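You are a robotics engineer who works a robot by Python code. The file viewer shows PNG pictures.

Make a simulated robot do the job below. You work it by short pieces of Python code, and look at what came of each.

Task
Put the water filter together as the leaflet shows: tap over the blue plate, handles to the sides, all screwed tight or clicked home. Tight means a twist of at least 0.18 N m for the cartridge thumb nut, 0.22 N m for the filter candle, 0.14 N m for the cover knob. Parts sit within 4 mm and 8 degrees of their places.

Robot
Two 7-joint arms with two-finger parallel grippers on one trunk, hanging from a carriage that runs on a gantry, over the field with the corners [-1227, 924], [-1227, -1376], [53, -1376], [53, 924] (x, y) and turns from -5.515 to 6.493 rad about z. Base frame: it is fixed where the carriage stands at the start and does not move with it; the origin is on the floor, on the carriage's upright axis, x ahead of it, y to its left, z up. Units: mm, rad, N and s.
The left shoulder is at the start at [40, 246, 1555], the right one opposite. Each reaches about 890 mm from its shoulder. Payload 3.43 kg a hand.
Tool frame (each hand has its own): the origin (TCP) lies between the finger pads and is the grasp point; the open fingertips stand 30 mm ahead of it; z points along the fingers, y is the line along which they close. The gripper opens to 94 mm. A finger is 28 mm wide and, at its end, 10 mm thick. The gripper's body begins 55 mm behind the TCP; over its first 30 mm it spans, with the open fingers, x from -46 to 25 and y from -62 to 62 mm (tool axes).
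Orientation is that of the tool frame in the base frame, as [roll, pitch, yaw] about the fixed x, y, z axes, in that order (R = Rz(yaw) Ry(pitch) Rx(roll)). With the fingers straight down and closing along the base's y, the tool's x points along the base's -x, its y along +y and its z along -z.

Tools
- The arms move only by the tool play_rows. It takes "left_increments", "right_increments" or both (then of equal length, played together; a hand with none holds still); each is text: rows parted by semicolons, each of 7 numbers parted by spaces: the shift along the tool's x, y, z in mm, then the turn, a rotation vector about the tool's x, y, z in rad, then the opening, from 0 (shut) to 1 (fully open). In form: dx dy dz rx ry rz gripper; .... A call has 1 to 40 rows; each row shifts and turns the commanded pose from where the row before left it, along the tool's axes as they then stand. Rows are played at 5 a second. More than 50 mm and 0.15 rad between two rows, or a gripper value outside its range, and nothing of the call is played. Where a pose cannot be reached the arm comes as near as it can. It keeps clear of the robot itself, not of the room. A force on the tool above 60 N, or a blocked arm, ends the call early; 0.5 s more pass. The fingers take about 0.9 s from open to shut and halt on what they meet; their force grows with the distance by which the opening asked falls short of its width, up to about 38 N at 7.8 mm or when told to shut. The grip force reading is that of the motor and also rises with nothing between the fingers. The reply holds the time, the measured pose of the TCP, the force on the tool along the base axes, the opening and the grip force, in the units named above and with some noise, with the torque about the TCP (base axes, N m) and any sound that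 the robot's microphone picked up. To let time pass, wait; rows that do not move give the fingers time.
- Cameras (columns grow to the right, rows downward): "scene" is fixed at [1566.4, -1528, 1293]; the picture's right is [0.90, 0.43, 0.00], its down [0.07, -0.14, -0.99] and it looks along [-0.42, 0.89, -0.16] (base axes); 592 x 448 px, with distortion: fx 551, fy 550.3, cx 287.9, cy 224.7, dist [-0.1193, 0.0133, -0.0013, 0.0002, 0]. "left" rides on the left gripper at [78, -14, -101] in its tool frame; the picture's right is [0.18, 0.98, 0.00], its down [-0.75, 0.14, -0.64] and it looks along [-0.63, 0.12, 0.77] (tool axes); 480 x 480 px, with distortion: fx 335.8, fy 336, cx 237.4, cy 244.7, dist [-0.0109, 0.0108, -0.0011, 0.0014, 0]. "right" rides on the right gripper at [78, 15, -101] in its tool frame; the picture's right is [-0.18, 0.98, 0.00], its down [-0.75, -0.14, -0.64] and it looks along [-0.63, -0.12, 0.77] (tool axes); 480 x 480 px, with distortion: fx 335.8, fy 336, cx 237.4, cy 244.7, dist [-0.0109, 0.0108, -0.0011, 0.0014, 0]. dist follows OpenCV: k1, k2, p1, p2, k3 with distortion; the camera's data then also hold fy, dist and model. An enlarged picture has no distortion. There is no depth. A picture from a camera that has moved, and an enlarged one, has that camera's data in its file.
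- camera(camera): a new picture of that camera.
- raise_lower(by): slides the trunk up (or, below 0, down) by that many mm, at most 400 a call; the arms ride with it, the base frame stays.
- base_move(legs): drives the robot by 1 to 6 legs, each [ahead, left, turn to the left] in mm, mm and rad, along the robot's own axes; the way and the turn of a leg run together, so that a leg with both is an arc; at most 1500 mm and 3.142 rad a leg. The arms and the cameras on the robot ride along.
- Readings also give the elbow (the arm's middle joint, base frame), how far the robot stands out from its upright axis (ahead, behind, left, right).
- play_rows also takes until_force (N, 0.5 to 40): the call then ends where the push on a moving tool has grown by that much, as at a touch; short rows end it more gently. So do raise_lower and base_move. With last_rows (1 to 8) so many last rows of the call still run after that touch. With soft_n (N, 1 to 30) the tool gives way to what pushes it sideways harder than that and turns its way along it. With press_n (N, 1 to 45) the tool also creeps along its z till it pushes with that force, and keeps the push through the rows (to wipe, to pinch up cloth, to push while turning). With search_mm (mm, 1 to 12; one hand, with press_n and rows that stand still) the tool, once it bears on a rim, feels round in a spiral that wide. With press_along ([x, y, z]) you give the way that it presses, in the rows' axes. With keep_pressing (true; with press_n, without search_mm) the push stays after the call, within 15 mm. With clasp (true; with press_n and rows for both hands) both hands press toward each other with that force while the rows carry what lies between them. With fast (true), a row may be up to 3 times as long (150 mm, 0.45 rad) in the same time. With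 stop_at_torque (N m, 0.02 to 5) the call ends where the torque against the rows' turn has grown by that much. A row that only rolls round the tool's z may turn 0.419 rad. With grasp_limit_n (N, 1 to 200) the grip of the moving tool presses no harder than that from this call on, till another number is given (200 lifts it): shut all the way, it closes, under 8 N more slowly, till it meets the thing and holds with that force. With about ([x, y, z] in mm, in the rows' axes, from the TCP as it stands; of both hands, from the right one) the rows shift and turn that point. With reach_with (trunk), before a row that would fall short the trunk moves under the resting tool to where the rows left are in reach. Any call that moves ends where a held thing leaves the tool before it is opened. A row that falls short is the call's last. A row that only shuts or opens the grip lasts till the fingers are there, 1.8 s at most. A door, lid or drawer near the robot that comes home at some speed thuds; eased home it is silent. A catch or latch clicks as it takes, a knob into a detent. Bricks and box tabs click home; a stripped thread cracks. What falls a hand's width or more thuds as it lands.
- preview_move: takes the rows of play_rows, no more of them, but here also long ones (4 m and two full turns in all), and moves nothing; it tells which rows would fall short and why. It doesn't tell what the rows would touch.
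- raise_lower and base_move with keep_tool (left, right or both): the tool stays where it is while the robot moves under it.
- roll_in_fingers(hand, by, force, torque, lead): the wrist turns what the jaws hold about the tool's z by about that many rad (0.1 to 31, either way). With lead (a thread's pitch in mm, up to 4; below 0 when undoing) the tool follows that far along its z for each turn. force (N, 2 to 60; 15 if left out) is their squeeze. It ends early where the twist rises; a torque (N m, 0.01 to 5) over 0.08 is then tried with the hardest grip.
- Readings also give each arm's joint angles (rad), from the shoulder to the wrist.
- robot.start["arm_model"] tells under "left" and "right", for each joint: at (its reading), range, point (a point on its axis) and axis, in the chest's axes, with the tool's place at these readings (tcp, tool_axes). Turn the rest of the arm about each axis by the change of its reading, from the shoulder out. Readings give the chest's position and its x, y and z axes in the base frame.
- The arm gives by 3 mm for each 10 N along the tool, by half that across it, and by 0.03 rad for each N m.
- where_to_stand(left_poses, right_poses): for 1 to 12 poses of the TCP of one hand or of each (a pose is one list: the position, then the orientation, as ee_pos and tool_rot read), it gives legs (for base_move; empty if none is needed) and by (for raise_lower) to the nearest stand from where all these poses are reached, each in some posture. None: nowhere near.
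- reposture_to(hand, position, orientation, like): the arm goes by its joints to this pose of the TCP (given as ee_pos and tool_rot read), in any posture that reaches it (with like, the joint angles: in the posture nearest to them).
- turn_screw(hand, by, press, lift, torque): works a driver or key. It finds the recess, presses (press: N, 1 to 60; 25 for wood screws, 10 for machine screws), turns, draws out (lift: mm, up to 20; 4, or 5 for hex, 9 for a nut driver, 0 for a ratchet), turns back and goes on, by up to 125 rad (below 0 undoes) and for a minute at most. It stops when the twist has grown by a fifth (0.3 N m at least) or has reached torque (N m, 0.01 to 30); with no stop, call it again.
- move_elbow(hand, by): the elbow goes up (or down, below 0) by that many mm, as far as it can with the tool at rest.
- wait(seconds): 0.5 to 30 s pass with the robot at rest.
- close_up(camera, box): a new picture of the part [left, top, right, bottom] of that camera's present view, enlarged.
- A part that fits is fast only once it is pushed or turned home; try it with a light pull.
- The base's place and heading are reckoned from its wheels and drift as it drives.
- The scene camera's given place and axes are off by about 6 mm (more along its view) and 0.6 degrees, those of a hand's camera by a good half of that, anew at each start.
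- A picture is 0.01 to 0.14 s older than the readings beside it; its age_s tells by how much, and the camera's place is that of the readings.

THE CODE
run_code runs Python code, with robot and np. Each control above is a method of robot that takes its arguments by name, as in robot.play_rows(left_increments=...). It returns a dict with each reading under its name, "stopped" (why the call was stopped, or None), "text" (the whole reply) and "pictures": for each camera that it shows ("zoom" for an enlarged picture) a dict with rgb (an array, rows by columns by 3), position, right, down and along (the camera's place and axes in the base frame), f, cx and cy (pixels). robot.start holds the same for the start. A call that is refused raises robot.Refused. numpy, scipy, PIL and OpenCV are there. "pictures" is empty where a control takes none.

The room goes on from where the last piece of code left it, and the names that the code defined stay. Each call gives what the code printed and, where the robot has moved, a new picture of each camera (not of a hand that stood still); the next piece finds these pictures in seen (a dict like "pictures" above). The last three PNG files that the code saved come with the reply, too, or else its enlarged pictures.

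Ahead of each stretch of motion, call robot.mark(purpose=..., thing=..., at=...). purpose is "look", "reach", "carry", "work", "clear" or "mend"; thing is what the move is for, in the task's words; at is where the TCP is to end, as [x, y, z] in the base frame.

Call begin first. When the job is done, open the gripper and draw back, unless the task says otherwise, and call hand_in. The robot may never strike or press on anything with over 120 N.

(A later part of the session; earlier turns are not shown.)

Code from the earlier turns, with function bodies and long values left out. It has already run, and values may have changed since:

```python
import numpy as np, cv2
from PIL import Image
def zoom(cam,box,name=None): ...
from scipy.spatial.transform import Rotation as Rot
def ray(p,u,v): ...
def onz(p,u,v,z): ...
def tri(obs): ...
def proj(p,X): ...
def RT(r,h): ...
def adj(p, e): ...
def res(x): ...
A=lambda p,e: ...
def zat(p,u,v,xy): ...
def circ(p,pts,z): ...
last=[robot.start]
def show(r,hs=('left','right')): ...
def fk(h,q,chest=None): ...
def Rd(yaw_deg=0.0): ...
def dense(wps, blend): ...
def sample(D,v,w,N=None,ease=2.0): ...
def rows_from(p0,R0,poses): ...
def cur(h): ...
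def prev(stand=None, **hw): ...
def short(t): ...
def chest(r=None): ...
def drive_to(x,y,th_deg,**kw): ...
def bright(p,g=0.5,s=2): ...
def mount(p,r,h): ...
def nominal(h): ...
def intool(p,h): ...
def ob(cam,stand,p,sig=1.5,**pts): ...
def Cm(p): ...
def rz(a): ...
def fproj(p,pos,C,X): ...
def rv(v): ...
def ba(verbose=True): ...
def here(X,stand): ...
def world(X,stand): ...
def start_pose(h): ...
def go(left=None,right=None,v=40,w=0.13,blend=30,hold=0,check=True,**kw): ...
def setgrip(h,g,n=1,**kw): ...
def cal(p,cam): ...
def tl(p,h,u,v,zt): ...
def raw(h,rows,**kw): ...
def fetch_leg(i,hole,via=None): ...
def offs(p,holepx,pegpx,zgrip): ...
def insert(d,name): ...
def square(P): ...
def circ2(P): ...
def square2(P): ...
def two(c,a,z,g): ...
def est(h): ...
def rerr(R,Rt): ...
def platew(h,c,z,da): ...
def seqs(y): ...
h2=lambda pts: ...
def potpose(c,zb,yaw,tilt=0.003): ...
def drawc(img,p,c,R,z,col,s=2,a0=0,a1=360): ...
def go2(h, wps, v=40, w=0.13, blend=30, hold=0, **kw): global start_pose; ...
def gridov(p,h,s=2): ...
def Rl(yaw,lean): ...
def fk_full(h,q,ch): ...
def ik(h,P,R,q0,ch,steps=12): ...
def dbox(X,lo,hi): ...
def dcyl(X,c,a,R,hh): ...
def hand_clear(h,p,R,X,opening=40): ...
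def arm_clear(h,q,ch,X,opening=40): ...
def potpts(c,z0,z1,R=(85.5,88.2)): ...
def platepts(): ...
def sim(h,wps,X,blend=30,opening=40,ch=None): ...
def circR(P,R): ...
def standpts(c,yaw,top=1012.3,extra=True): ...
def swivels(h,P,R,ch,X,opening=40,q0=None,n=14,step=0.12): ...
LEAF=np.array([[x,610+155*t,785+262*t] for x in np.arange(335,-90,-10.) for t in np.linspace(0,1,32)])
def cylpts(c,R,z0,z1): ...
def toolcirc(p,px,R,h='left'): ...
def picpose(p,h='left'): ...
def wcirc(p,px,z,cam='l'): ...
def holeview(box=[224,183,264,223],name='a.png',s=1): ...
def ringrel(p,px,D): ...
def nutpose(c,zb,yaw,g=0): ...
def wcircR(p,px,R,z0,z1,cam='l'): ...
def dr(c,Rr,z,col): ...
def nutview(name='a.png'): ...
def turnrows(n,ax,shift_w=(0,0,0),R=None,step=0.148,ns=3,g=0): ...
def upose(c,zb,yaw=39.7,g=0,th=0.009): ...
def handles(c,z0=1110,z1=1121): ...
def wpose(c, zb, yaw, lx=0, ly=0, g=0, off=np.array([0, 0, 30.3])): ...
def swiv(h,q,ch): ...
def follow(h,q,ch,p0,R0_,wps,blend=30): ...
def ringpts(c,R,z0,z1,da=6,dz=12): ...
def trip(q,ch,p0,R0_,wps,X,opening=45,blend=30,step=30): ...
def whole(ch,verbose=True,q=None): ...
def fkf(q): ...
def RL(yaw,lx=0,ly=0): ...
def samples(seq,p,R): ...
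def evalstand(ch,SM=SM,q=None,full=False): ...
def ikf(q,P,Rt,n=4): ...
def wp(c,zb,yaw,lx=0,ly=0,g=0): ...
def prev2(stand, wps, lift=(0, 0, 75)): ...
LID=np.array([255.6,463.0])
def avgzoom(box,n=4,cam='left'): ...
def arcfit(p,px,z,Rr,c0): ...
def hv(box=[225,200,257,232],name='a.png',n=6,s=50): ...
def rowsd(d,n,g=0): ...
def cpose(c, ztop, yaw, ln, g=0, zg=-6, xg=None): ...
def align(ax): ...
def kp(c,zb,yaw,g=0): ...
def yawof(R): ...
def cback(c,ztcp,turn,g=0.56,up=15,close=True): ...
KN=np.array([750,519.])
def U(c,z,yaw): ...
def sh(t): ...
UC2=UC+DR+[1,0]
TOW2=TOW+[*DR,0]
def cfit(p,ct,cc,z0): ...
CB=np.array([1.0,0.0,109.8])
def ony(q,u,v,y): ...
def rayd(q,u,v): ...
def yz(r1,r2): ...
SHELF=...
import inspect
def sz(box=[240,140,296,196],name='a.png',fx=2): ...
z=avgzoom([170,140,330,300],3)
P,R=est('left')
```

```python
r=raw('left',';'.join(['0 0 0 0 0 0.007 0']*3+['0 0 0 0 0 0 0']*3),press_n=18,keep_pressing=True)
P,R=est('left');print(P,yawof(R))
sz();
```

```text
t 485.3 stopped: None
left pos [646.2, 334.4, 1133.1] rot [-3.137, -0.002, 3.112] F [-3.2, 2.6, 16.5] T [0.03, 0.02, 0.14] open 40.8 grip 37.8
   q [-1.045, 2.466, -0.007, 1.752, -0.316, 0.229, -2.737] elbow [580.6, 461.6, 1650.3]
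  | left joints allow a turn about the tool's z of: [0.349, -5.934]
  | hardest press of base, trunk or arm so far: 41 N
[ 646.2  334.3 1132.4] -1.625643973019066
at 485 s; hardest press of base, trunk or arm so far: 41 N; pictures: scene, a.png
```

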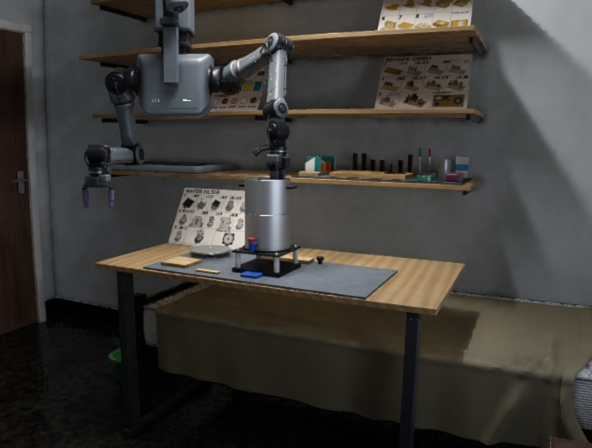

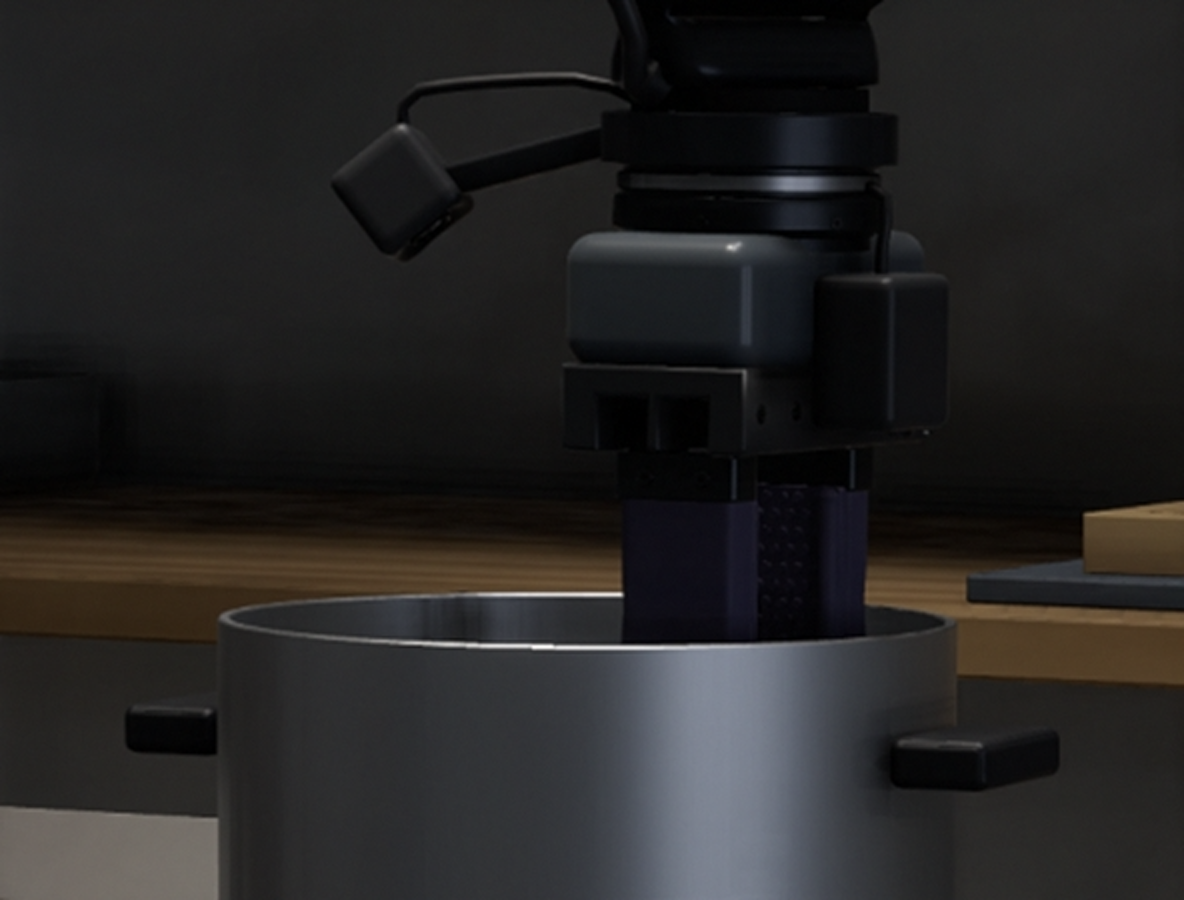

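```python
r=raw('left',';'.join(['0 0 0 0 0 0.01 0']*4+['0 0 0 0 0 0 0']*3),press_n=18,keep_pressing=True)
P,R=est('left');print(P,yawof(R))
sz();
```

```text
t 487.0 stopped: None
left pos [646.4, 334.3, 1133.1] rot [-3.137, -0.003, 3.075] F [-3.4, 3.0, 18.7] T [-0.01, -0.03, 0.18] open 40.8 grip 37.0
   q [-1.047, 2.473, -0.014, 1.752, -0.305, 0.232, -2.772] elbow [584.0, 459.5, 1650.6]
  | left joints allow a turn about the tool's z of: [0.175, -5.934]
  | hardest press of base, trunk or arm so far: 41 N
[ 646.2  334.2 1132.4] -3.8943675577364587
at 487 s; hardest press of base, trunk or arm so far: 41 N; pictures: scene, a.png
```

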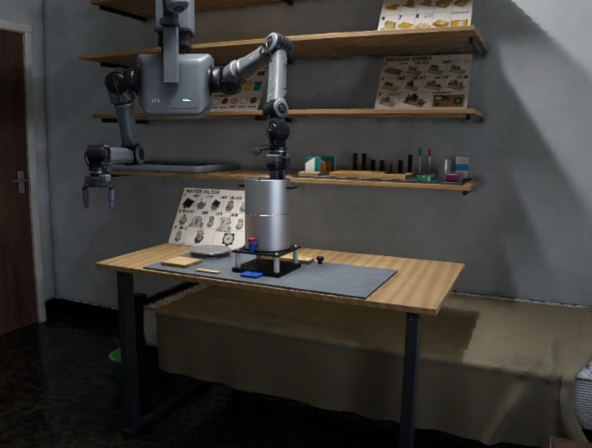

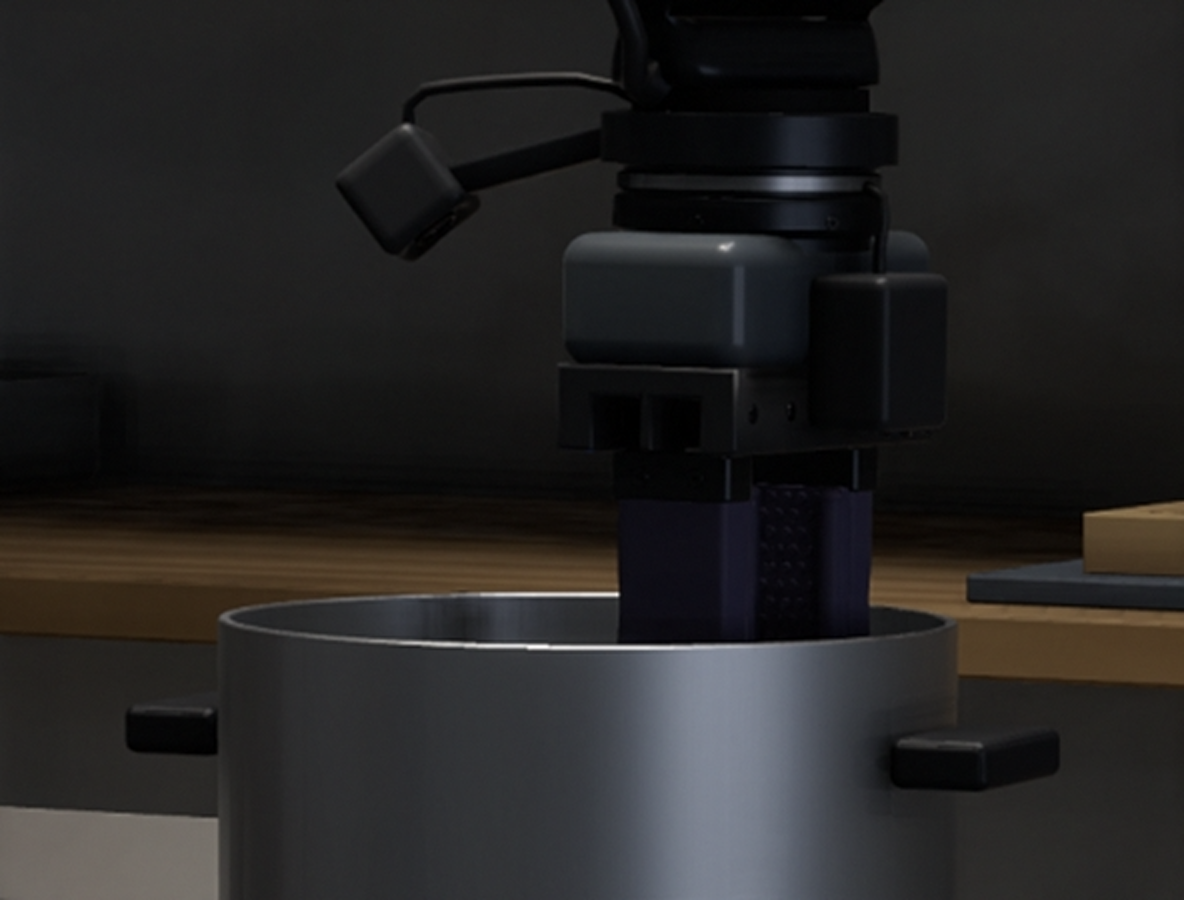

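```python
r=raw('left',';'.join(['0 0 0 0 0 0.02 0']*6+['0 0 0 0 0 0 0']*3),press_n=18,keep_pressing=True)
P,R=est('left');print(P,yawof(R))
sz();
```

```text
t 489.0 stopped: None
left pos [646.6, 334.6, 1131.4] rot [-3.137, -0.001, 2.961] F [-0.7, 2.7, 18.7] T [0.07, 0.08, 0.44] open 40.8 grip 37.5
   q [-1.049, 2.494, -0.033, 1.751, -0.278, 0.237, -2.868] elbow [577.5, 455.1, 1650.1]
  | left joints allow a turn about the tool's z of: [0.175, -6.109]
  | hardest press of base, trunk or arm so far: 41 N
[ 646.4  333.7 1132. ] -10.307704580141147
at 489 s; hardest press of base, trunk or arm so far: 41 N; pictures: scene, left, a.png
```

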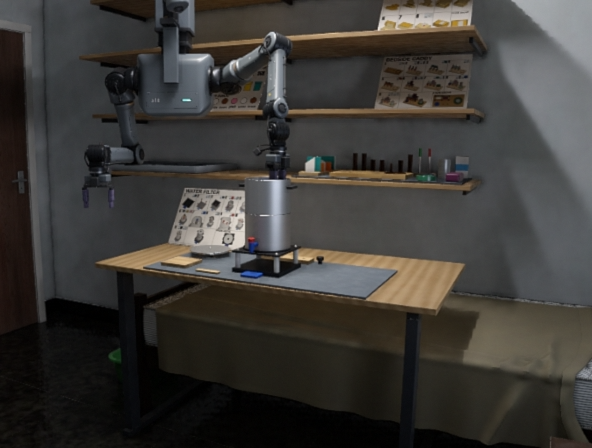

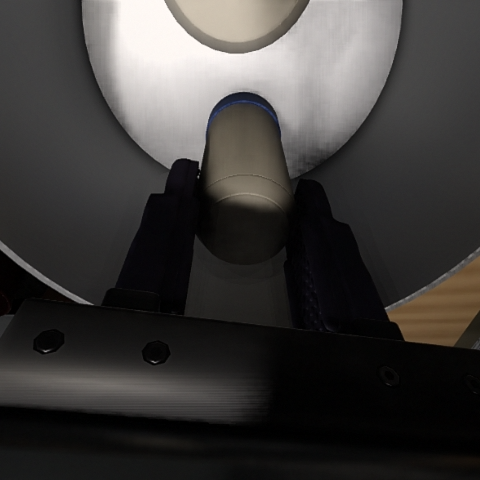

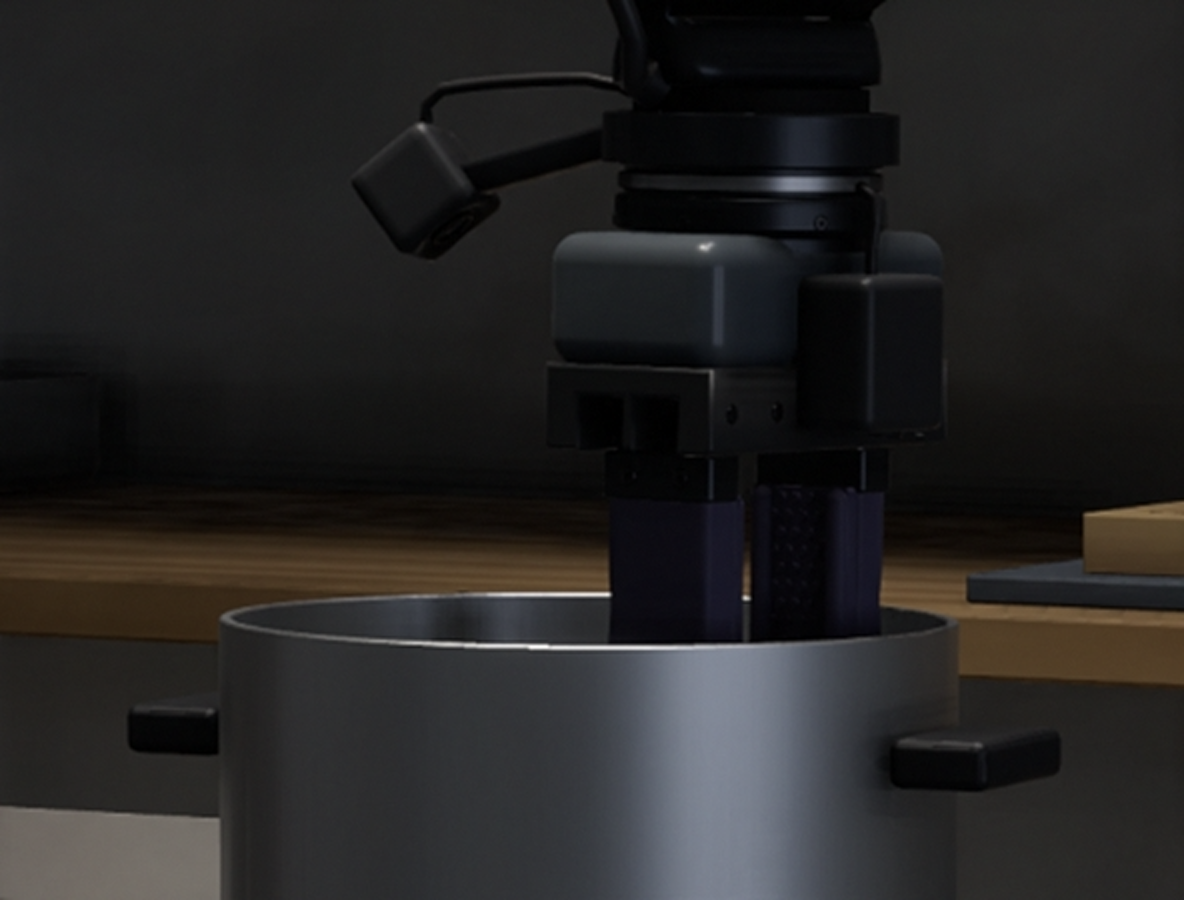

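```python
z1=sz([232,196,304,268],'a.png',2)
z2=sz([228,232,304,288],'b.png',2)
print(z1['rgb'].shape,z2['rgb'].shape)
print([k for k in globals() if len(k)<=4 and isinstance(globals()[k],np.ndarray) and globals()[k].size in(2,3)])
```

```text
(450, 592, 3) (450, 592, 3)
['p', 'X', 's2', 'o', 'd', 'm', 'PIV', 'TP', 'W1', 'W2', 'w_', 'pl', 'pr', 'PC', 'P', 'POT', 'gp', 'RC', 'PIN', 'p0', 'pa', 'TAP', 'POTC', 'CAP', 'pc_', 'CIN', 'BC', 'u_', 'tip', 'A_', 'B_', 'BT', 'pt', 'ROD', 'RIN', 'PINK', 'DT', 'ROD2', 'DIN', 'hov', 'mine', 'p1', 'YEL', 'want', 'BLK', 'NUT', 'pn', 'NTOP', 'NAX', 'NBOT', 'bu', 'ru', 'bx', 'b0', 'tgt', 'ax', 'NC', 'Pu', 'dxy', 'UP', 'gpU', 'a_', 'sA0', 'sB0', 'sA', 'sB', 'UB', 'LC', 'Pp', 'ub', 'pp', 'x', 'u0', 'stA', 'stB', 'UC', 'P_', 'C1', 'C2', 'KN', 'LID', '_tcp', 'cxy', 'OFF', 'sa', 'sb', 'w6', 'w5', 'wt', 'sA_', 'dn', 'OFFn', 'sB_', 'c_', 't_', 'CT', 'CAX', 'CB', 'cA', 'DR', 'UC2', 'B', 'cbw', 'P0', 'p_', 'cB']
at 489 s; hardest press of base, trunk or arm so far: 41 N; pictures: a.png, b.png
```

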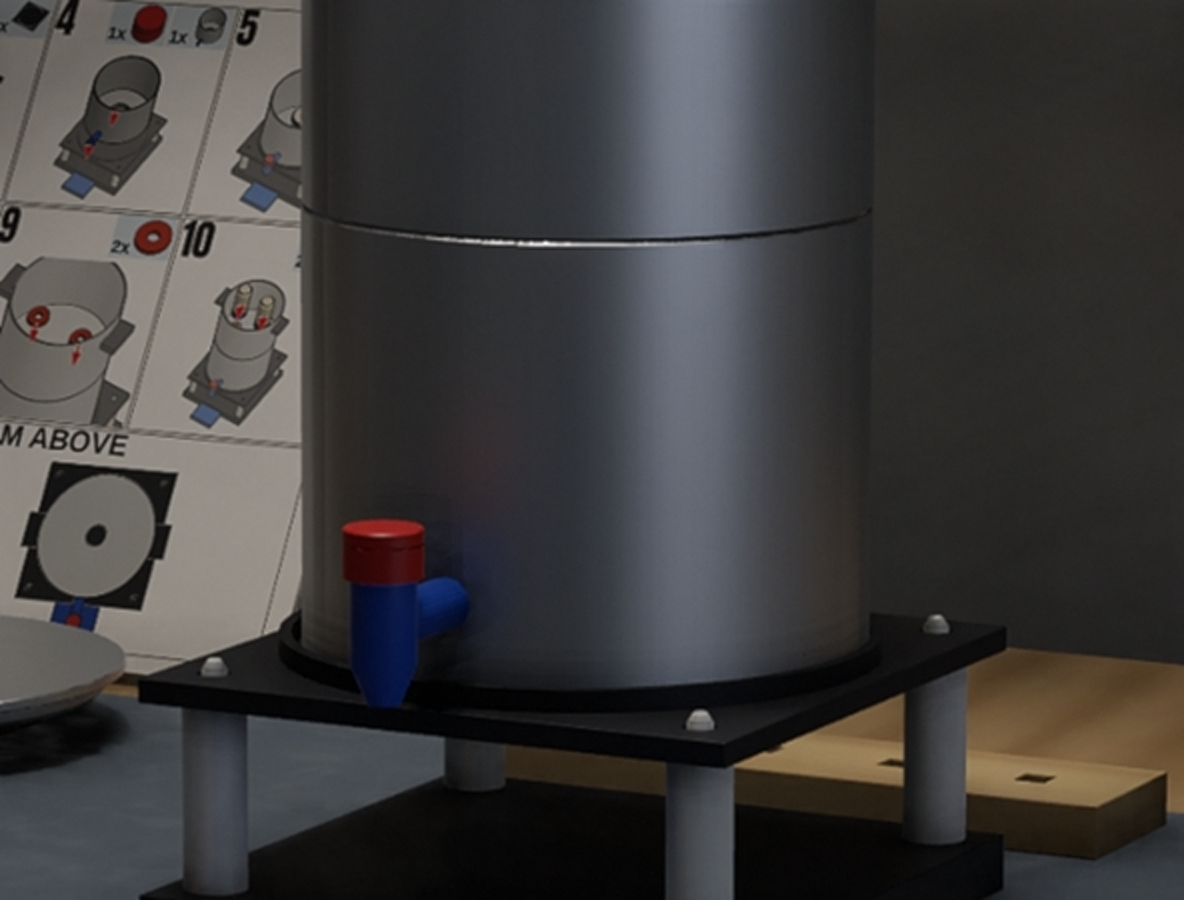

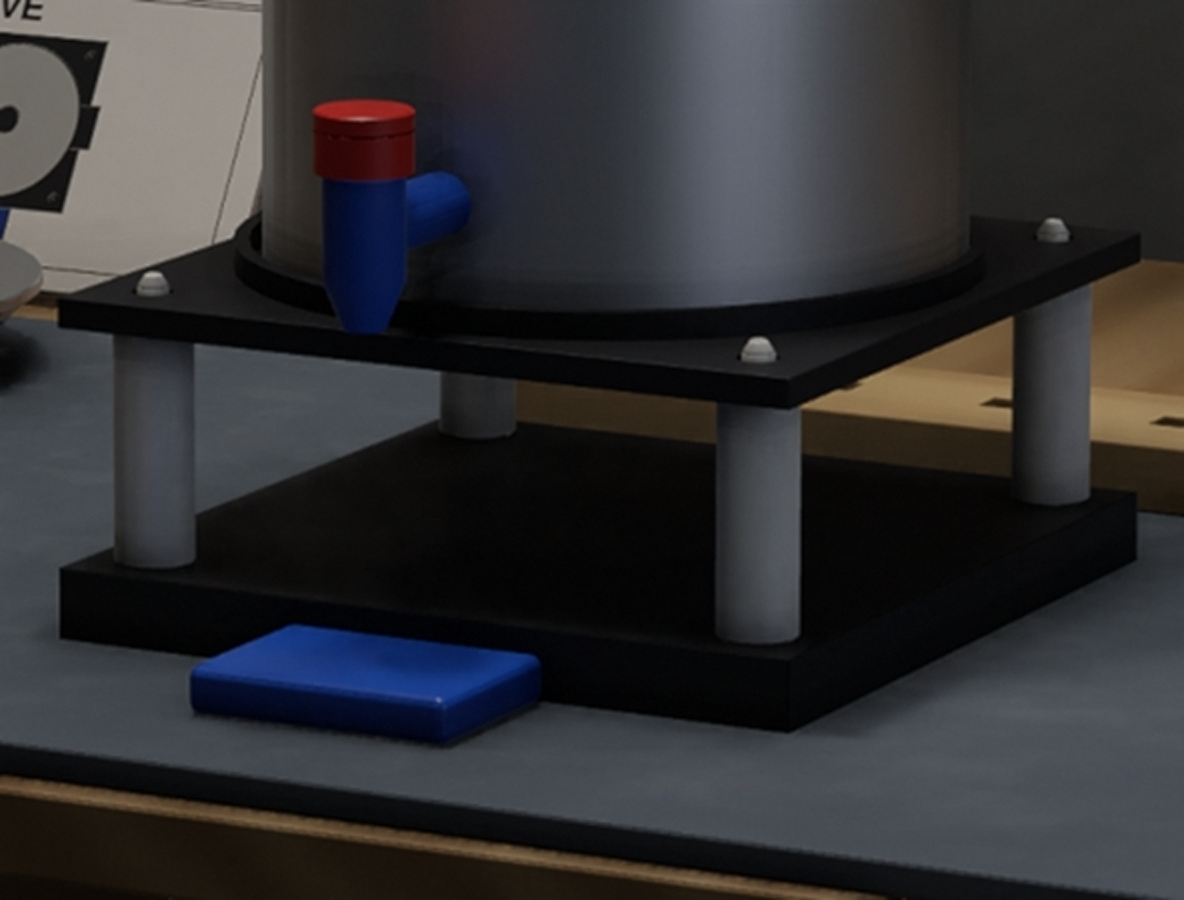

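```python
z1=sz([182,232,238,272],'a.png',2)
z2=sz([306,248,334,270],'b.png',2)
z3=sz([168,186,250,248],'c.png',2)
print(LID,KN,UC2)
```

```text
[255.6 463. ] [750. 519.] [606.1 336.8]
at 489 s; hardest press of base, trunk or arm so far: 41 N; pictures: a.png, b.png, c.png
```

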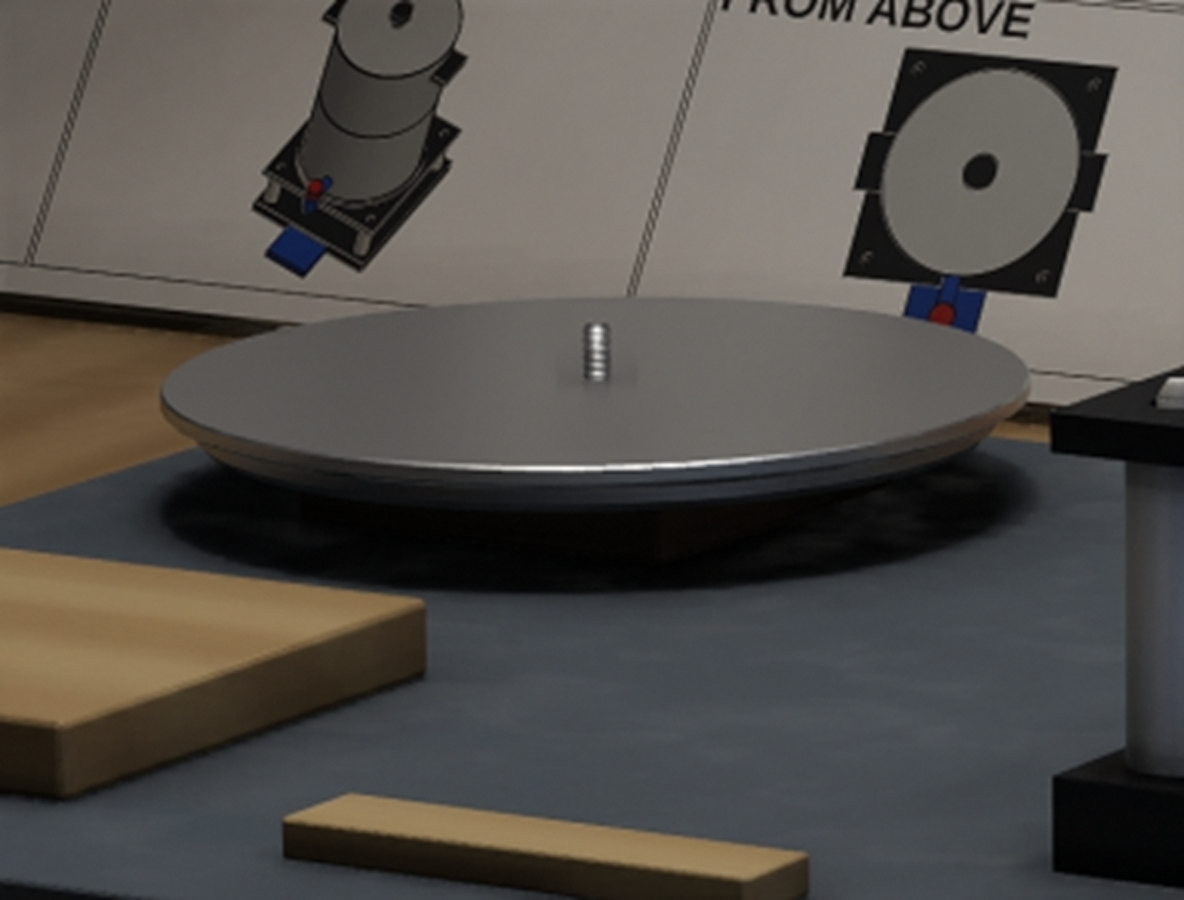

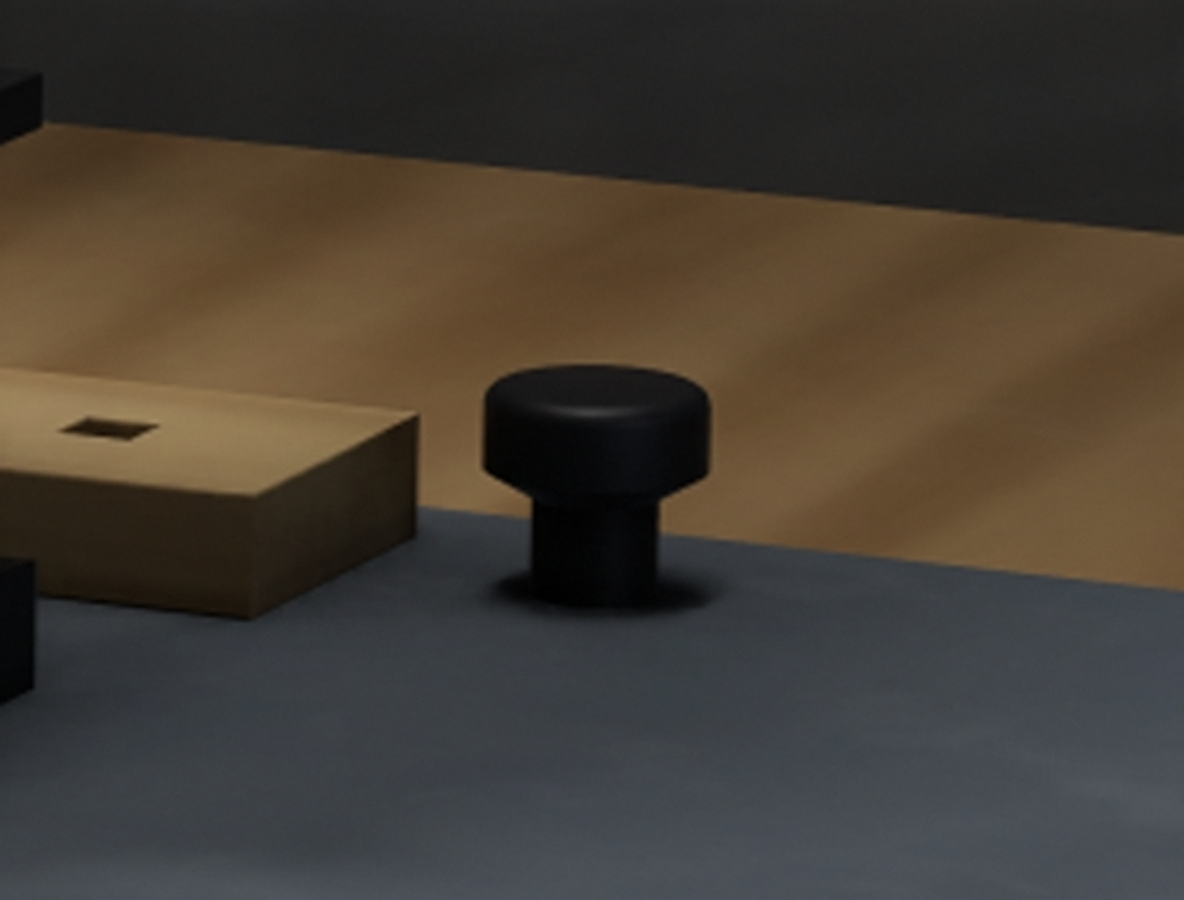

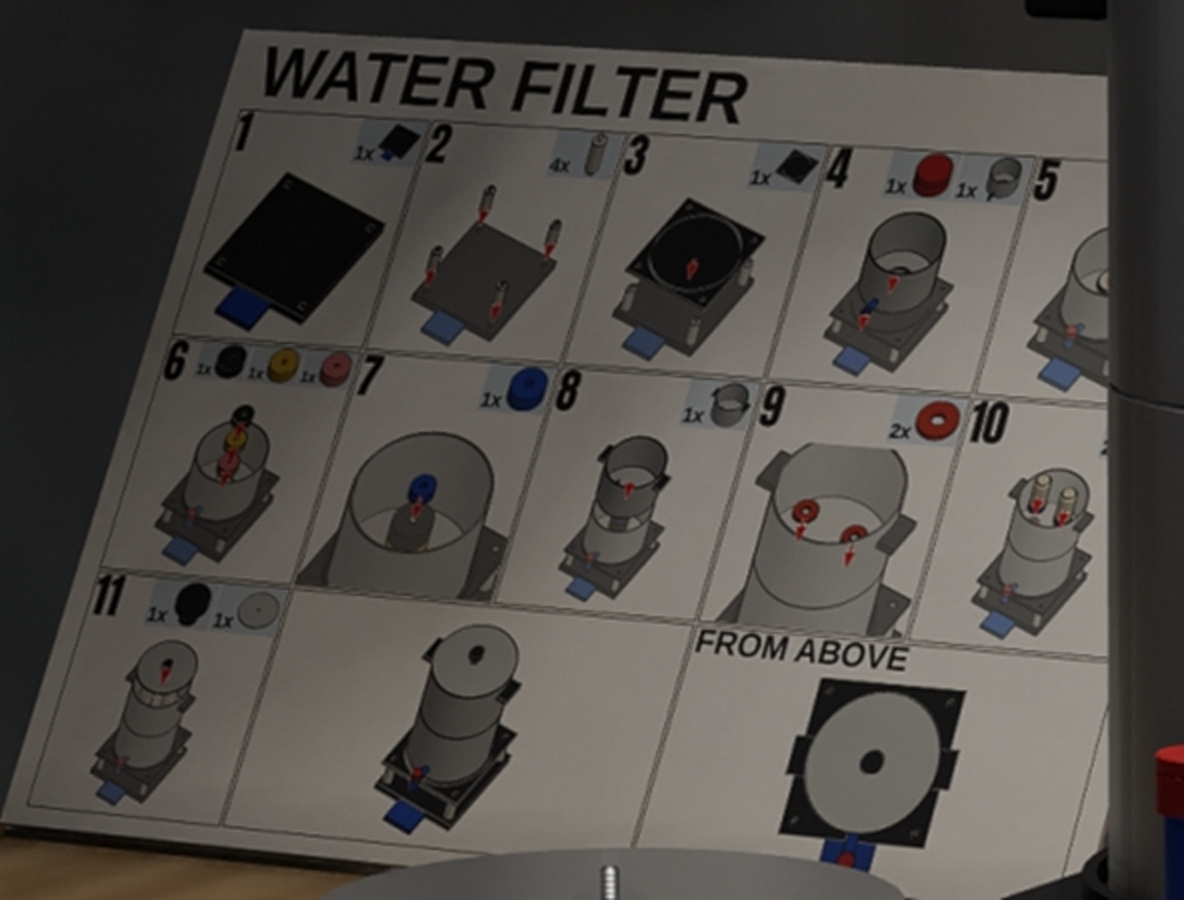

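```python
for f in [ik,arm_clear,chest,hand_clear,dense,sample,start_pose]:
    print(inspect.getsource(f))
print(chest(), SHELF.shape, TOW2.shape, LEAF.shape)
print(last[0]['text'])
```

```text
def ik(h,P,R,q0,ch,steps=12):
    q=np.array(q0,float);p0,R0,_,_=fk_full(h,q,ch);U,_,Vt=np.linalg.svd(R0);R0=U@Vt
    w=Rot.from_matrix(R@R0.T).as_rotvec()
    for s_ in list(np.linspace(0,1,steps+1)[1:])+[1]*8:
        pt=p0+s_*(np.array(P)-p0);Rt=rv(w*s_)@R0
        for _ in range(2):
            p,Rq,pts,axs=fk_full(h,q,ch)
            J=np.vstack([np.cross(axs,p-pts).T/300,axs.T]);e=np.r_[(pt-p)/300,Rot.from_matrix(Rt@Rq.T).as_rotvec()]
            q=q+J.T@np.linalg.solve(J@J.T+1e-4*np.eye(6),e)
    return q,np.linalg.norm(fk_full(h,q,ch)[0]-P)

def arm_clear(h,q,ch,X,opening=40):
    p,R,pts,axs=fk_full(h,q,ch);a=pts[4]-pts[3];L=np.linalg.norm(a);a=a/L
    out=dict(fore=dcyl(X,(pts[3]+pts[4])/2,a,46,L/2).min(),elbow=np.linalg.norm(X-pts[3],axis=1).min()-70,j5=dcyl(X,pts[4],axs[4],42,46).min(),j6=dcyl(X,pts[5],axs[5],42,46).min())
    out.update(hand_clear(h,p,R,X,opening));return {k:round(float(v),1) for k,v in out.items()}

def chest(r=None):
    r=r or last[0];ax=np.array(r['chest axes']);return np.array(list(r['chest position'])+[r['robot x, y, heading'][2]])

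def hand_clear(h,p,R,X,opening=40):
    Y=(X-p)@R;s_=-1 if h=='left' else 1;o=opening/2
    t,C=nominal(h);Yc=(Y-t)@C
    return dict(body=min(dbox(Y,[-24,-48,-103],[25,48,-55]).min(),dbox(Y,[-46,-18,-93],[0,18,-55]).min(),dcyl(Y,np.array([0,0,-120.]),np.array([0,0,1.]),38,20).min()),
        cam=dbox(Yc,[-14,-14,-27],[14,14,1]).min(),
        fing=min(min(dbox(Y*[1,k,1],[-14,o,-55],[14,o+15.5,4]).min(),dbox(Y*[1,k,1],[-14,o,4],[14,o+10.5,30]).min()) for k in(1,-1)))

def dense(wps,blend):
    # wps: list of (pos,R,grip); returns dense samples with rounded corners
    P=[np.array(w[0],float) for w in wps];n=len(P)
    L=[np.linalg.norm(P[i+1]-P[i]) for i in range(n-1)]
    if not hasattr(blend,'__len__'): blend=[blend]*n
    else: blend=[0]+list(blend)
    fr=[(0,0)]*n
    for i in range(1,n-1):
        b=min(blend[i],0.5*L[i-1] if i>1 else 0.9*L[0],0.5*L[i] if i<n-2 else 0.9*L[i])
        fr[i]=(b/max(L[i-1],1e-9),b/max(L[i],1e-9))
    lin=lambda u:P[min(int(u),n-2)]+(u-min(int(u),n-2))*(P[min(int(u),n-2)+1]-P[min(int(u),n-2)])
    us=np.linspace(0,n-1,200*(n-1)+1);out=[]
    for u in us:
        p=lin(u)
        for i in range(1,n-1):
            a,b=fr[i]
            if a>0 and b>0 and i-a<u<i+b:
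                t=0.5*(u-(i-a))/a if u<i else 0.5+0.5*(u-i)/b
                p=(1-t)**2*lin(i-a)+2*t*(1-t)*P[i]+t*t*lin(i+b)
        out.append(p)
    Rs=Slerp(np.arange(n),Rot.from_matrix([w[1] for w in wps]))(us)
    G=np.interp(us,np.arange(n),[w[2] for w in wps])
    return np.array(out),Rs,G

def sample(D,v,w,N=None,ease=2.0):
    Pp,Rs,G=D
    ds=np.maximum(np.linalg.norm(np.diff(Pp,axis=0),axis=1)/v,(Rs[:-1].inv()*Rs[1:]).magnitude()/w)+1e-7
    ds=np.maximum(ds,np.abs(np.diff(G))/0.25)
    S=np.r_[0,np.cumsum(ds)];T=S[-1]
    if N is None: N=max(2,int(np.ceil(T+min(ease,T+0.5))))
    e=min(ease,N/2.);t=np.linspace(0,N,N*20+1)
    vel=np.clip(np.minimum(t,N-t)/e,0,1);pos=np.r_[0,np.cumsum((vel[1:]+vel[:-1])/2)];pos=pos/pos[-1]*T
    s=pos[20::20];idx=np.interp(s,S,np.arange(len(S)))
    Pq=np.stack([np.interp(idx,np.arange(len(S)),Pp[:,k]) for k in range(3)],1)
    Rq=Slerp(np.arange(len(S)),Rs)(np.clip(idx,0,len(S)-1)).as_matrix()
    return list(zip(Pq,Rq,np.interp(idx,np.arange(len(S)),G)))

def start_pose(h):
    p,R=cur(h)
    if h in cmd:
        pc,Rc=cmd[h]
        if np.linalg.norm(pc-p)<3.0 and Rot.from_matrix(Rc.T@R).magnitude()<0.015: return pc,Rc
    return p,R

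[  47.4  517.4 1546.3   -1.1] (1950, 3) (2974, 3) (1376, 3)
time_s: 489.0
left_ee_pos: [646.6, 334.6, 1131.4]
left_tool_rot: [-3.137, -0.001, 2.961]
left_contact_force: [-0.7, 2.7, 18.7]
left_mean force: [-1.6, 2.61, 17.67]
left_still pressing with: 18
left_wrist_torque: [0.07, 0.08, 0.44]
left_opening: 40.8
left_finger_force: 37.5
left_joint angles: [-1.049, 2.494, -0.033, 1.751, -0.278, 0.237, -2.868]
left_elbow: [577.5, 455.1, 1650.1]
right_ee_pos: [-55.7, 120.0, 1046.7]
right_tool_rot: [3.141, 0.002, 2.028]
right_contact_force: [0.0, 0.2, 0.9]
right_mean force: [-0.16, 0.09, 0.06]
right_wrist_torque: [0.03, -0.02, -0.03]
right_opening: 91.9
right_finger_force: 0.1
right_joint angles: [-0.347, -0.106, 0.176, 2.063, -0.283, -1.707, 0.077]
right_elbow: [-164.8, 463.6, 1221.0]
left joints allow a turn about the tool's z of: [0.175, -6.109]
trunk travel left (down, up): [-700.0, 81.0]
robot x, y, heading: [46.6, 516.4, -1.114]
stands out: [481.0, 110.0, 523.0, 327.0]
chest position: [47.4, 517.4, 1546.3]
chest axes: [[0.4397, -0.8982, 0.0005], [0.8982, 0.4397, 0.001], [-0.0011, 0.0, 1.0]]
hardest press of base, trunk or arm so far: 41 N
at 489 s; hardest press of base, trunk or arm so far: 41 N; pictures: none, as the robot has not moved
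```

```python
LIM=np.array(robot.start['arm_model']['left']['range'])
def simq(q,ch,wps,sets,blend=30,opening=40,h='left'):
    p0,R0_,_,_=fk_full(h,q,ch);U_,_,Vt=np.linalg.svd(R0_);R0_=U_@Vt
    full=[(p0,R0_,0)]+[(np.array(w_[0],float),w_[1],0) for w_ in wps]
    Pq=sample(dense(full,blend),35,0.2);m={};qs=[];er=0
    for (p,R,g) in Pq:
        q,err=ik(h,p,R,q,ch,steps=2);qs.append(q);er=max(er,err)
        for nm,X in sets.items():
            for k,v in arm_clear(h,q,ch,X,opening).items():
                if nm=='tow' and k in('fing',): continue
                if nm not in m or v<m[nm][0]: m[nm]=(v,k,np.round(p).astype(int).tolist())
    qs=np.array(qs);marg=np.minimum(qs-LIM[:,0],LIM[:,1]-qs).min(0)
    return q,m,np.round(marg,2),round(er,1)
sets=dict(shelf=SHELF[::2],tow=TOW2[::3],leaf=LEAF[::3])
ch0=chest();q0=np.array(last[0]['left_joint angles'])
UC3=np.array([606.0,334.0])
P,R=est('left')
qa,m,mg,er=simq(q0,ch0,[(P+[0,0,70],R)],sets);print('lift',np.round(qa,2),m,mg,er)
def plan(ch,y1,y2,y3,verbose=True):
    p,R,_,_=fk_full('left',qa,ch);y0=yawof(R)
    legs=dict(tolid=[U((420,380),1190,y0+(y1-y0)*0.4),U((290,450),1000,y0+(y1-y0)*0.9),U((256,465),846,y1)],
      topot=[U((262,462),900,y1),U((380,400),1210,y1+(y2-y1)*0.6),U(UC3,1215,y2),U(UC3,1180,y2)],
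      toknob=[U(UC3,1220,y2),U((700,480),1200,y2+(y3-y2)*0.5),U((751,520),950,y3),U((751,520),835,y3)],
      back=[U((751,520),950,y3),U((700,480),1220,y3+20),U(UC3,1225,y3+50),U(UC3,1190,y3+50)])
    q=qa
    for k,w in legs.items():
        q,m,mg,er=simq(q,ch,w,sets);print('  ',k,np.round(q,2).tolist(),m,'lim',mg.min(),int(mg.argmin())+1,er)
    return q
np.set_printoptions(precision=2,suppress=True)
for st in [(47,517,1500,-63.8),(47,400,1500,-63.8),(47,400,1500,-45),(47,330,1500,-30)]:
    print(st);ch=np.array([st[0],st[1],st[2],np.radians(st[3])]);plan(ch,80,120,230)
```

```text
lift [-0.8  2.5 -0.1  1.9 -0.3  0.3 -2.9] {'shelf': (138.9, 'elbow', [646, 334, 1202]), 'tow': (48.0, 'body', [646, 335, 1137]), 'leaf': (479.8, 'fing', [646, 335, 1137])} [0.1 0.1 2.5 0.7 1.1 1.7 0.1] 0.0
(47, 517, 1500, -63.8)
   tolid [-2.06, 2.99, 0.41, 1.8, -0.39, -0.7, -0.71] {'shelf': (122.6, 'elbow', [545, 354, 1171]), 'tow': (68.5, 'body', [638, 335, 1157]), 'leaf': (130.4, 'fing', [256, 465, 846])} lim -0.91 1 0.0
   topot [-0.77, 2.22, 0.23, 1.97, -0.82, 0.19, -0.7] {'shelf': (51.1, 'elbow', [531, 356, 1213]), 'tow': (95.9, 'body', [606, 334, 1180]), 'leaf': (133.2, 'fing', [257, 465, 854])} lim -0.89 1 0.0
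   toknob [0.34, 0.84, -0.63, 0.5, -0.89, -0.17, -0.36] {'shelf': (9.6, 'elbow', [740, 512, 1003]), 'tow': (56.9, 'body', [751, 520, 835]), 'leaf': (289.3, 'elbow', [751, 520, 843])} lim 0.35 2 0.0
   back [-0.78, 2.14, 0.34, 1.97, -0.95, 0.17, 2.05] {'shelf': (6.3, 'elbow', [741, 512, 1005]), 'tow': (60.9, 'body', [751, 520, 844]), 'leaf': (289.2, 'elbow', [751, 520, 844])} lim 0.33 5 0.0
(47, 400, 1500, -63.8)
   tolid [-2.3, 2.68, 0.46, 1.87, -0.11, -0.95, -1.18] {'shelf': (180.8, 'elbow', [456, 354, 1184]), 'tow': (58.6, 'fore', [256, 465, 846]), 'leaf': (130.4, 'fing', [256, 465, 846])} lim -1.15 1 0.0
   topot [0.01, 1.79, -0.37, 2.15, -1.15, -0.01, -0.97] {'shelf': (51.5, 'elbow', [498, 365, 1213]), 'tow': (60.2, 'fore', [257, 465, 854]), 'leaf': (133.2, 'fing', [257, 465, 854])} lim -1.14 1 0.0
   toknob [0.32, 1.1, -1.39, 0.75, -0.5, 0.28, 0.18] {'shelf': (4.2, 'elbow', [696, 473, 1195]), 'tow': (56.9, 'body', [751, 520, 835]), 'leaf': (362.8, 'elbow', [751, 520, 835])} lim 0.31 5 0.0
   back [0.44, 1.68, -0.67, 2.15, -1.33, -0.04, 1.8] {'shelf': (2.1, 'elbow', [686, 458, 1221]), 'tow': (60.9, 'body', [751, 520, 844]), 'leaf': (369.0, 'elbow', [751, 520, 844])} lim 0.12 5 0.0
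(47, 400, 1500, -45)
   tolid [-2.1, 2.95, 0.33, 1.85, -0.28, -0.78, -1.09] {'shelf': (81.2, 'elbow', [573, 404, 1169]), 'tow': (68.3, 'body', [665, 418, 1157]), 'leaf': (130.4, 'fing', [256, 465, 846])} lim -0.94 1 0.0
   topot [-0.88, 2.42, 0.35, 1.96, -0.74, 0.22, -0.82] {'shelf': (50.6, 'elbow', [498, 365, 1213]), 'tow': (95.9, 'body', [606, 334, 1180]), 'leaf': (133.2, 'fing', [257, 465, 854])} lim -0.92 1 0.0
   toknob [-2.22, 2.48, 0.66, 0.51, -0.23, 0.54, 0.65] {'shelf': (9.6, 'elbow', [680, 448, 1204]), 'tow': (54.9, 'j5', [751, 520, 835]), 'leaf': (334.7, 'elbow', [751, 520, 835])} lim -1.07 1 0.0
   back [-1.08, 2.19, 0.75, 1.93, -1.1, 0.13, 1.85] {'shelf': (51.0, 'elbow', [649, 401, 1223]), 'tow': (56.3, 'j5', [751, 520, 844]), 'leaf': (347.2, 'elbow', [751, 520, 844])} lim -1.02 1 0.0
(47, 330, 1500, -30)
   tolid [-2.07, 2.88, 0.29, 1.85, -0.19, -0.75, -1.46] {'shelf': (35.9, 'elbow', [617, 494, 1160]), 'tow': (73.5, 'body', [617, 494, 1160]), 'leaf': (130.4, 'fing', [256, 465, 846])} lim -0.91 1 0.0
   topot [-0.98, 2.62, 0.45, 1.85, -0.69, 0.29, -0.93] {'shelf': (47.8, 'elbow', [466, 375, 1212]), 'tow': (95.9, 'body', [606, 334, 1180]), 'leaf': (133.2, 'fing', [257, 465, 854])} lim -0.89 1 0.0
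   toknob [-2.2, 2.6, 0.62, 0.75, -0.2, 0.46, 0.74] {'shelf': (27.2, 'elbow', [680, 448, 1204]), 'tow': (28.1, 'body', [751, 520, 835]), 'leaf': (239.2, 'fing', [751, 520, 835])} lim -1.12 1 168.6
   back [-1.07, 2.47, 0.68, 1.84, -0.94, 0.23, 1.77] {'shelf': (18.7, 'elbow', [687, 460, 1220]), 'tow': (27.8, 'body', [597, 506, 791]), 'leaf': (244.5, 'fing', [597, 506, 791])} lim -1.03 1 0.0
at 489 s; hardest press of base, trunk or arm so far: 41 N; pictures: none, as the robot has not moved
```

```python
def ikl(h,P,R,q0,ch,steps=2,extra=3):
    q=np.array(q0,float);p0,R0,_,_=fk_full(h,q,ch);U_,_,Vt=np.linalg.svd(R0);R0=U_@Vt
    w=Rot.from_matrix(R@R0.T).as_rotvec()
    for s_ in list(np.linspace(0,1,steps+1)[1:])+[1]*extra:
        pt=p0+s_*(np.array(P)-p0);Rt=rv(w*s_)@R0
        p,Rq,pts,axs=fk_full(h,q,ch)
        J=np.vstack([np.cross(axs,p-pts).T/300,axs.T]);e=np.r_[(pt-p)/300,Rot.from_matrix(Rt@Rq.T).as_rotvec()]
        free=np.ones(7,bool);dq=np.zeros(7)
        for it in range(4):
            Jf=J[:,free];dq[free]=Jf.T@np.linalg.solve(Jf@Jf.T+1e-3*np.eye(6),e-J[:,~free]@dq[~free])
            bad=free&((q+dq<LIM[:,0])|(q+dq>LIM[:,1]))
            if not bad.any(): break
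            dq[bad]=np.clip(q+dq,LIM[:,0],LIM[:,1])[bad]-q[bad];free&=~bad
        q=q+dq
    return q,np.linalg.norm(fk_full(h,q,ch)[0]-P)
def simq(q,ch,wps,sets,blend=30,opening=40,h='left',trace=False):
    p0,R0_,_,_=fk_full(h,q,ch);U_,_,Vt=np.linalg.svd(R0_);R0_=U_@Vt
    full=[(p0,R0_,0)]+[(np.array(w_[0],float),w_[1],0) for w_ in wps]
    Pq=sample(dense(full,blend),35,0.2);m={};qs=[];er=0
    for (p,R,g) in Pq:
        q,err=ikl(h,p,R,q,ch);qs.append(q);er=max(er,err)
        if trace: print(np.round(p),np.round(q,2),np.round(fk_full(h,q,ch)[2][3]),round(err,1))
        for nm,X in sets.items():
            for k,v in arm_clear(h,q,ch,X,opening).items():
                if nm=='tow' and k in('fing',): continue
                if nm not in m or v<m[nm][0]: m[nm]=(round(v),k,np.round(p).astype(int).tolist())
    qs=np.array(qs);marg=np.minimum(qs-LIM[:,0],LIM[:,1]-qs).min(0)
    return q,m,np.round(marg,2),round(er,1)
sets=dict(shelf=SHELF[::2],tow=TOW2[::3])
for st in [(47,517,1547,-63.8),(47,400,1520,-63.8),(-60,300,1520,-40),(-60,300,1520,-20),(0,230,1520,0),(47,150,1500,0),(47,280,1500,-20)]:
    print(st);ch=np.array([st[0],st[1],st[2],np.radians(st[3])]);plan(ch,80,120,230)
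```

```text
(47, 517, 1547, -63.8)
   tolid [-0.33, 0.52, -0.81, 1.62, -0.16, -1.02, -2.71] {'shelf': (87, 'elbow', [256, 465, 846]), 'tow': (49, 'j5', [258, 464, 854])} lim 0.0 1 475.7
   topot [0.28, -0.18, 0.78, 1.89, -0.87, -2.01, -3.0] {'shelf': (56, 'elbow', [279, 453, 944]), 'tow': (66, 'body', [606, 334, 1180])} lim 0.0 2 45.7
   toknob [0.42, 0.5, 0.94, 0.19, 0.1, -0.82, -2.26] {'shelf': (165, 'cam', [751, 520, 936]), 'tow': (49, 'fore', [751, 520, 936])} lim 0.0 6 42.3
   back [-0.27, 0.44, -0.1, 2.17, 0.75, -2.01, -0.86] {'shelf': (-58, 'elbow', [612, 344, 1220]), 'tow': (29, 'j5', [741, 512, 1005])} lim 0.0 1 641.3
(47, 400, 1520, -63.8)
   tolid [-0.58, 0.72, -0.86, 1.8, 0.09, -0.91, -2.79] {'shelf': (26, 'elbow', [297, 446, 1008]), 'tow': (62, 'body', [405, 388, 1168])} lim 0.0 4 42.2
   topot [-1.15, 1.51, 0.92, 2.1, -1.38, -0.14, -1.04] {'shelf': (7, 'elbow', [302, 441, 1006]), 'tow': (63, 'body', [374, 403, 1192])} lim 0.0 1 74.9
   toknob [0.28, 0.83, -0.61, 0.2, -0.83, 0.05, -0.6] {'shelf': (37, 'elbow', [696, 473, 1195]), 'tow': (54, 'fore', [751, 520, 835])} lim 0.0 1 28.2
   back [-1.15, 1.5, 0.96, 2.11, -1.42, -0.12, 1.76] {'shelf': (30, 'elbow', [722, 497, 1105]), 'tow': (61, 'body', [750, 520, 844])} lim 0.0 1 39.4
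(-60, 300, 1520, -40)
   tolid [-0.11, 1.03, -1.11, 1.72, -0.37, -0.68, -2.62] {'shelf': (21, 'elbow', [285, 452, 976]), 'tow': (88, 'body', [554, 374, 1177])} lim 0.0 1 104.6
   topot [1.49, 1.1, -1.68, 1.49, -1.38, -0.02, -1.53] {'shelf': (22, 'elbow', [291, 447, 975]), 'tow': (96, 'body', [606, 334, 1180])} lim 0.0 5 0.2
   toknob [0.95, 0.62, -2.57, 0.03, 1.47, 1.97, 3.0] {'shelf': (0, 'fore', [751, 520, 869]), 'tow': (0, 'body', [751, 520, 835])} lim 0.0 3 628.3
   back [1.24, 0.64, -2.45, 0.03, 1.47, 2.01, 3.0] {'shelf': (147, 'j5', [714, 491, 1145]), 'tow': (0, 'body', [595, 440, 1065])} lim 0.0 3 204.7
(-60, 300, 1520, -20)
   tolid [-1.15, 2.57, -0.11, 2.24, -0.02, -0.24, -1.96] {'shelf': (-8, 'elbow', [496, 574, 1176]), 'tow': (102, 'body', [386, 398, 1140])} lim 0.0 1 232.3
   topot [-1.15, 2.57, 0.67, 1.54, -0.8, 0.33, -1.3] {'shelf': (26, 'elbow', [374, 403, 1192]), 'tow': (114, 'body', [606, 334, 1180])} lim 0.0 1 166.9
   toknob [-1.15, 2.57, 0.7, 1.3, -1.12, 0.44, 0.79] {'shelf': (3, 'j5', [751, 520, 844]), 'tow': (64, 'body', [751, 520, 869])} lim 0.0 1 439.4
   back [-1.15, 2.57, 0.7, 1.53, -0.83, 0.34, 1.48] {'shelf': (60, 'elbow', [738, 514, 978]), 'tow': (77, 'body', [698, 495, 1068])} lim 0.0 1 194.1
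(0, 230, 1520, 0)
   tolid [-1.15, 2.57, -0.08, 2.23, -0.01, -0.23, -2.3] {'shelf': (-50, 'elbow', [429, 678, 1176]), 'tow': (125, 'body', [422, 446, 1187])} lim 0.0 1 238.1
   topot [-1.15, 2.57, 0.85, 1.75, -0.79, 0.21, -1.44] {'shelf': (20, 'elbow', [595, 337, 1210]), 'tow': (142, 'body', [431, 385, 1211])} lim 0.0 1 170.6
   toknob [-1.15, 2.57, 1.09, 1.15, -1.35, 0.41, 0.94] {'shelf': (0, 'fore', [751, 520, 868]), 'tow': (117, 'body', [751, 520, 902])} lim 0.0 1 540.9
   back [-1.15, 2.57, 0.87, 1.75, -0.82, 0.21, 1.35] {'shelf': (18, 'elbow', [633, 545, 1353]), 'tow': (124, 'body', [742, 513, 997])} lim 0.0 1 251.8
(47, 150, 1500, 0)
   tolid [0.6, 1.0, -1.8, 1.73, -0.49, -0.6, -2.89] {'shelf': (30, 'elbow', [474, 598, 1157]), 'tow': (103, 'body', [391, 396, 1147])} lim 0.0 1 198.1
   topot [1.59, 0.48, -1.77, 1.37, -1.38, 0.05, -1.73] {'shelf': (28, 'elbow', [303, 441, 1006]), 'tow': (96, 'body', [606, 334, 1180])} lim 0.0 5 0.0
   toknob [2.97, 2.57, -2.57, 1.84, 0.65, -2.01, 3.0] {'shelf': (5, 'j6', [751, 520, 869]), 'tow': (0, 'body', [734, 506, 1036])} lim 0.0 1 618.6
   back [2.97, 2.57, -2.57, 2.51, 1.41, -2.01, 3.0] {'shelf': (0, 'cam', [703, 482, 1202]), 'tow': (262, 'cam', [606, 334, 1199])} lim 0.0 1 537.5
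(47, 280, 1500, -20)
   tolid [-1.15, 2.57, -0.52, 2.37, 0.51, -0.47, -2.3] {'shelf': (15, 'elbow', [600, 556, 1157]), 'tow': (86, 'body', [534, 491, 1169])} lim 0.0 1 277.1
   topot [1.6, 0.72, -1.78, 1.65, -1.38, 0.01, -1.34] {'shelf': (-49, 'elbow', [327, 521, 995]), 'tow': (96, 'body', [606, 334, 1180])} lim 0.0 1 18.8
   toknob [0.92, 0.3, -2.44, 0.3, -0.33, 0.65, 0.41] {'shelf': (103, 'elbow', [713, 491, 1134]), 'tow': (0, 'fore', [751, 520, 835])} lim 0.0 3 112.9
   back [1.86, 0.65, -2.15, 1.71, -1.15, 0.18, 1.56] {'shelf': (59, 'elbow', [688, 461, 1220]), 'tow': (0, 'fore', [666, 456, 832])} lim 0.04 3 0.0
at 489 s; hardest press of base, trunk or arm so far: 41 N; pictures: none, as the robot has not moved
```

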